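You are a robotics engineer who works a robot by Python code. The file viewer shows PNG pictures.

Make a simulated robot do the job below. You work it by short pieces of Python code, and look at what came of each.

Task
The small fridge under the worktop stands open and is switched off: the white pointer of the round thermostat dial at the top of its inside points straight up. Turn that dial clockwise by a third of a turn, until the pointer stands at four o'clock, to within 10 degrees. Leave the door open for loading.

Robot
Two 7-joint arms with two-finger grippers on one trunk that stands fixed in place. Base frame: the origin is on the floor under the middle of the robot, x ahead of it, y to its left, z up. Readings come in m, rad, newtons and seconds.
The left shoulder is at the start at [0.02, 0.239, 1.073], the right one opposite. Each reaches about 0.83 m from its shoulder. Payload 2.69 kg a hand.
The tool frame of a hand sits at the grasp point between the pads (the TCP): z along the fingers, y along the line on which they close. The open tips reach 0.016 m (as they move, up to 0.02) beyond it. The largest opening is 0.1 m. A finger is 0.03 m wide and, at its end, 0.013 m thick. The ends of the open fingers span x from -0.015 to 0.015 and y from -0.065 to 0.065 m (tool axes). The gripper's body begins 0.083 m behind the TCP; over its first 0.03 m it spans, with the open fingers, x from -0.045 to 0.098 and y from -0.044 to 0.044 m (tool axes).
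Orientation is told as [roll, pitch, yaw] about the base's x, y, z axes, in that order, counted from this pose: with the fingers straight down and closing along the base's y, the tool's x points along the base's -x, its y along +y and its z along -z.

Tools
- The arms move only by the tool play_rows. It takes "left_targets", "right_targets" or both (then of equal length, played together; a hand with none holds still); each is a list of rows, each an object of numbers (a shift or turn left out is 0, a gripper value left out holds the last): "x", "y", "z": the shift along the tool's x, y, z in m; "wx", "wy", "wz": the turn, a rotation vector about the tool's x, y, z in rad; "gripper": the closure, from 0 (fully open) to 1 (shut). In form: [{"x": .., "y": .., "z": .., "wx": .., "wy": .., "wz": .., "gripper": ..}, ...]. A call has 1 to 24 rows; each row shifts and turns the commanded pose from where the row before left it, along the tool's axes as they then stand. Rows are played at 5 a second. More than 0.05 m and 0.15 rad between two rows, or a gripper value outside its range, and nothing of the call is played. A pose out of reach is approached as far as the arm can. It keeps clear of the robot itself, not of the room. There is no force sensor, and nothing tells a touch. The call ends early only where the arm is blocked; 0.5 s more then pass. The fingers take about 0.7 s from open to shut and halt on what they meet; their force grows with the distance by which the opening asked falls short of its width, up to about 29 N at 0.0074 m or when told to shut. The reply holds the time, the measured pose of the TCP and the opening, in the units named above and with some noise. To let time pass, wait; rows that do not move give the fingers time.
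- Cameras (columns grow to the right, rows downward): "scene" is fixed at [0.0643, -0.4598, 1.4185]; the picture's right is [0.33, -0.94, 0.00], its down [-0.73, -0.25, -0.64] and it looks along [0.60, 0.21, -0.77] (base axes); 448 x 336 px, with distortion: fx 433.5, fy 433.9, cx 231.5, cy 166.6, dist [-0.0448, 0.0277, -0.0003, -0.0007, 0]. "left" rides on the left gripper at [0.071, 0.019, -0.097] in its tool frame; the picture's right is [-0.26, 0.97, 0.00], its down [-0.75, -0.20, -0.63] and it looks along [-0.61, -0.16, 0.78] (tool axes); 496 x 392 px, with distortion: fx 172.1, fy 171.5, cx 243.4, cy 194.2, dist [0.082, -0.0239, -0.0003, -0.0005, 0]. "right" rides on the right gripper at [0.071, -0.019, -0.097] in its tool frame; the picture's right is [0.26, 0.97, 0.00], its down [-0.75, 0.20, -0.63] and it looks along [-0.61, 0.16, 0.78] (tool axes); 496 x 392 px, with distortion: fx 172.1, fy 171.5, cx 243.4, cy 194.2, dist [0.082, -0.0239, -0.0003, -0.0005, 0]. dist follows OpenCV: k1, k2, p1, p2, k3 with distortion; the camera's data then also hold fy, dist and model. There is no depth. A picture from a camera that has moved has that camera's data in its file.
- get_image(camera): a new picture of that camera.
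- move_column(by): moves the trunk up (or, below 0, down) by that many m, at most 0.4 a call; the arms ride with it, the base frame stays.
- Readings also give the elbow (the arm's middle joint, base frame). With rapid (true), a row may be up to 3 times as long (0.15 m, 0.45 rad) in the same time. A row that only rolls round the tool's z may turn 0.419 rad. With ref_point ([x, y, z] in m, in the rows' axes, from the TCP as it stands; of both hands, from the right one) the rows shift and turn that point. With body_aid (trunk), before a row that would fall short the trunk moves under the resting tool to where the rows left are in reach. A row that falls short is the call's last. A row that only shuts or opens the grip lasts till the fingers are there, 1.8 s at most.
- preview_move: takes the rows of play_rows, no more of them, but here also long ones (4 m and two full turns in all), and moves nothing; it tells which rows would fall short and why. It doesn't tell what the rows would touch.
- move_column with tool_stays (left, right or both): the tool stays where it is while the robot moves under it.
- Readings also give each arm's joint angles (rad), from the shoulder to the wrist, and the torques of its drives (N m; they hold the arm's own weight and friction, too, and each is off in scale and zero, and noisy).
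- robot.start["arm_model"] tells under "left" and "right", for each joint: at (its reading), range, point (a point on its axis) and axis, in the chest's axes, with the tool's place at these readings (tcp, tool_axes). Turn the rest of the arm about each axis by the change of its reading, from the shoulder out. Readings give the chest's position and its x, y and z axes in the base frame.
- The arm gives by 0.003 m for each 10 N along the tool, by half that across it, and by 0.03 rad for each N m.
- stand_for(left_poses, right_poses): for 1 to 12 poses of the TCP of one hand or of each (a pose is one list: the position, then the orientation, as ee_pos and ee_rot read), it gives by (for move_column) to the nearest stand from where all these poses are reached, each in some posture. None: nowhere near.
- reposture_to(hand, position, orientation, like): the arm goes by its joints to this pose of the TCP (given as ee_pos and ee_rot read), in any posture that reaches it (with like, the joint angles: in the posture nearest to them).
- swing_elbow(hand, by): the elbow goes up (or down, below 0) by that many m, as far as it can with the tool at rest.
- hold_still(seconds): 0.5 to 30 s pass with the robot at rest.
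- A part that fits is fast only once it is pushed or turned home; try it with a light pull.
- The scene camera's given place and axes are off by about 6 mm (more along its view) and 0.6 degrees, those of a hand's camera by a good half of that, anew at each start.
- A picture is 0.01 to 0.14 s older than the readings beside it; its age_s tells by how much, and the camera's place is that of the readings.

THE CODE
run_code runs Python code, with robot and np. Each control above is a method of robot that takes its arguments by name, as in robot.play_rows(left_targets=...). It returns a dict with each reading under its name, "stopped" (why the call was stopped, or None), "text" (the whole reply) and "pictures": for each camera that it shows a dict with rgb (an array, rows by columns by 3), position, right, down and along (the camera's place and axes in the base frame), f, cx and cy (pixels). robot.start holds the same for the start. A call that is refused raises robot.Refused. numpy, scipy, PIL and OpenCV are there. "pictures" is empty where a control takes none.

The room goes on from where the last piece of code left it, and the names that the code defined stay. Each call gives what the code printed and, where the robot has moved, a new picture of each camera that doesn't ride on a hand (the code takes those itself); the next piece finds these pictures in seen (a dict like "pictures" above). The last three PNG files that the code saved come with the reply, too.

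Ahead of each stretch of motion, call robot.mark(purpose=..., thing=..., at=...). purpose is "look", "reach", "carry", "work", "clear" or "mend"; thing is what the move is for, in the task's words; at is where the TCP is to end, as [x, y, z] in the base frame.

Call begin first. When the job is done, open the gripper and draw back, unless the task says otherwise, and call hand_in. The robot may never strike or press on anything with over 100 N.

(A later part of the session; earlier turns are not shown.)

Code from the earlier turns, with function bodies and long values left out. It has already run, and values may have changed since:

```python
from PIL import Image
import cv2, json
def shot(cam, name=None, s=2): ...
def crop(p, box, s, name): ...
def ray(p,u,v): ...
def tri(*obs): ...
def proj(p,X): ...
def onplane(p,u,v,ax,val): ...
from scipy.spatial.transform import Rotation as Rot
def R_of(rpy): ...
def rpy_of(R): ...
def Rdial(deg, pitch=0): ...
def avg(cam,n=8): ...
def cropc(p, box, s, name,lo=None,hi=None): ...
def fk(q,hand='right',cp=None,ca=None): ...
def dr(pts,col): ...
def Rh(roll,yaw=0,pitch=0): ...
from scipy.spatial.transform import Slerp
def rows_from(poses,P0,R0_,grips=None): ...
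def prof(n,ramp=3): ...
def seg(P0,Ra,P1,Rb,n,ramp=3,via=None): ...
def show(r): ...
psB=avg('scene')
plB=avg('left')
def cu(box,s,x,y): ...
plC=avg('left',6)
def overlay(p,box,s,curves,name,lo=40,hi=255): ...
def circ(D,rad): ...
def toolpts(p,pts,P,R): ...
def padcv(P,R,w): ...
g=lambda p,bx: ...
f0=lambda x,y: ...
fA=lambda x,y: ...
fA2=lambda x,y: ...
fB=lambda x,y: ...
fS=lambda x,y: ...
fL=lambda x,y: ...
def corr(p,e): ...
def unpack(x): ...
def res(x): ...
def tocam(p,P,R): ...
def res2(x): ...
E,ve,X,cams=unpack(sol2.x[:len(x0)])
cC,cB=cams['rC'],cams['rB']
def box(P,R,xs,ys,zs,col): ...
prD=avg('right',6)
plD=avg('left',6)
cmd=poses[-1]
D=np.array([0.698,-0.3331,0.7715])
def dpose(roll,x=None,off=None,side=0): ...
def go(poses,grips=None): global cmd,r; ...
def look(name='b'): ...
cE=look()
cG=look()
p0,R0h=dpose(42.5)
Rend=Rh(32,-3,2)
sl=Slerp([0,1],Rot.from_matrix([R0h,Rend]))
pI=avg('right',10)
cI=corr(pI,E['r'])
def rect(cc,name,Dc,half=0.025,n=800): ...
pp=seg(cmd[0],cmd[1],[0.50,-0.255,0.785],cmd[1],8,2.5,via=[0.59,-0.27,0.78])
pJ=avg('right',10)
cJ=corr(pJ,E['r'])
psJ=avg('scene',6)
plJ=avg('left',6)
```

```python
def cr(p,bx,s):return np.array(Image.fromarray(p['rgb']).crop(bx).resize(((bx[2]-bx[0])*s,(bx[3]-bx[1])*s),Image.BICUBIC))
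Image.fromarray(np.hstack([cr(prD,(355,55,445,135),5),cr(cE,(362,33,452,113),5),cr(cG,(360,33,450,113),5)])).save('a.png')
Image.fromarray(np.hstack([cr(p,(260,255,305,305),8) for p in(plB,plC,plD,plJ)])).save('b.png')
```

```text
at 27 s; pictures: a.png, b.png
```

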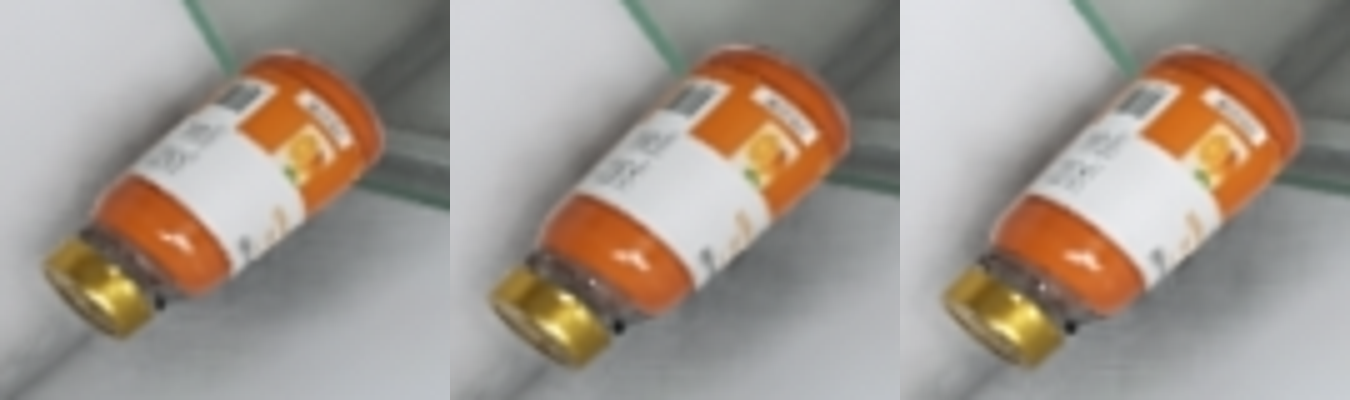

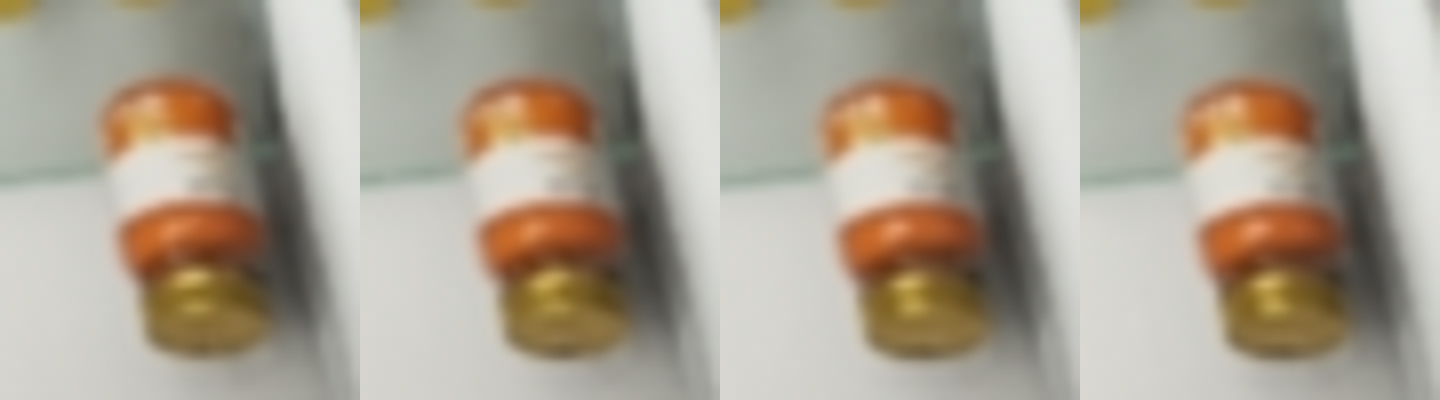

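Request:
hand_in()

```text
Handed in.
```

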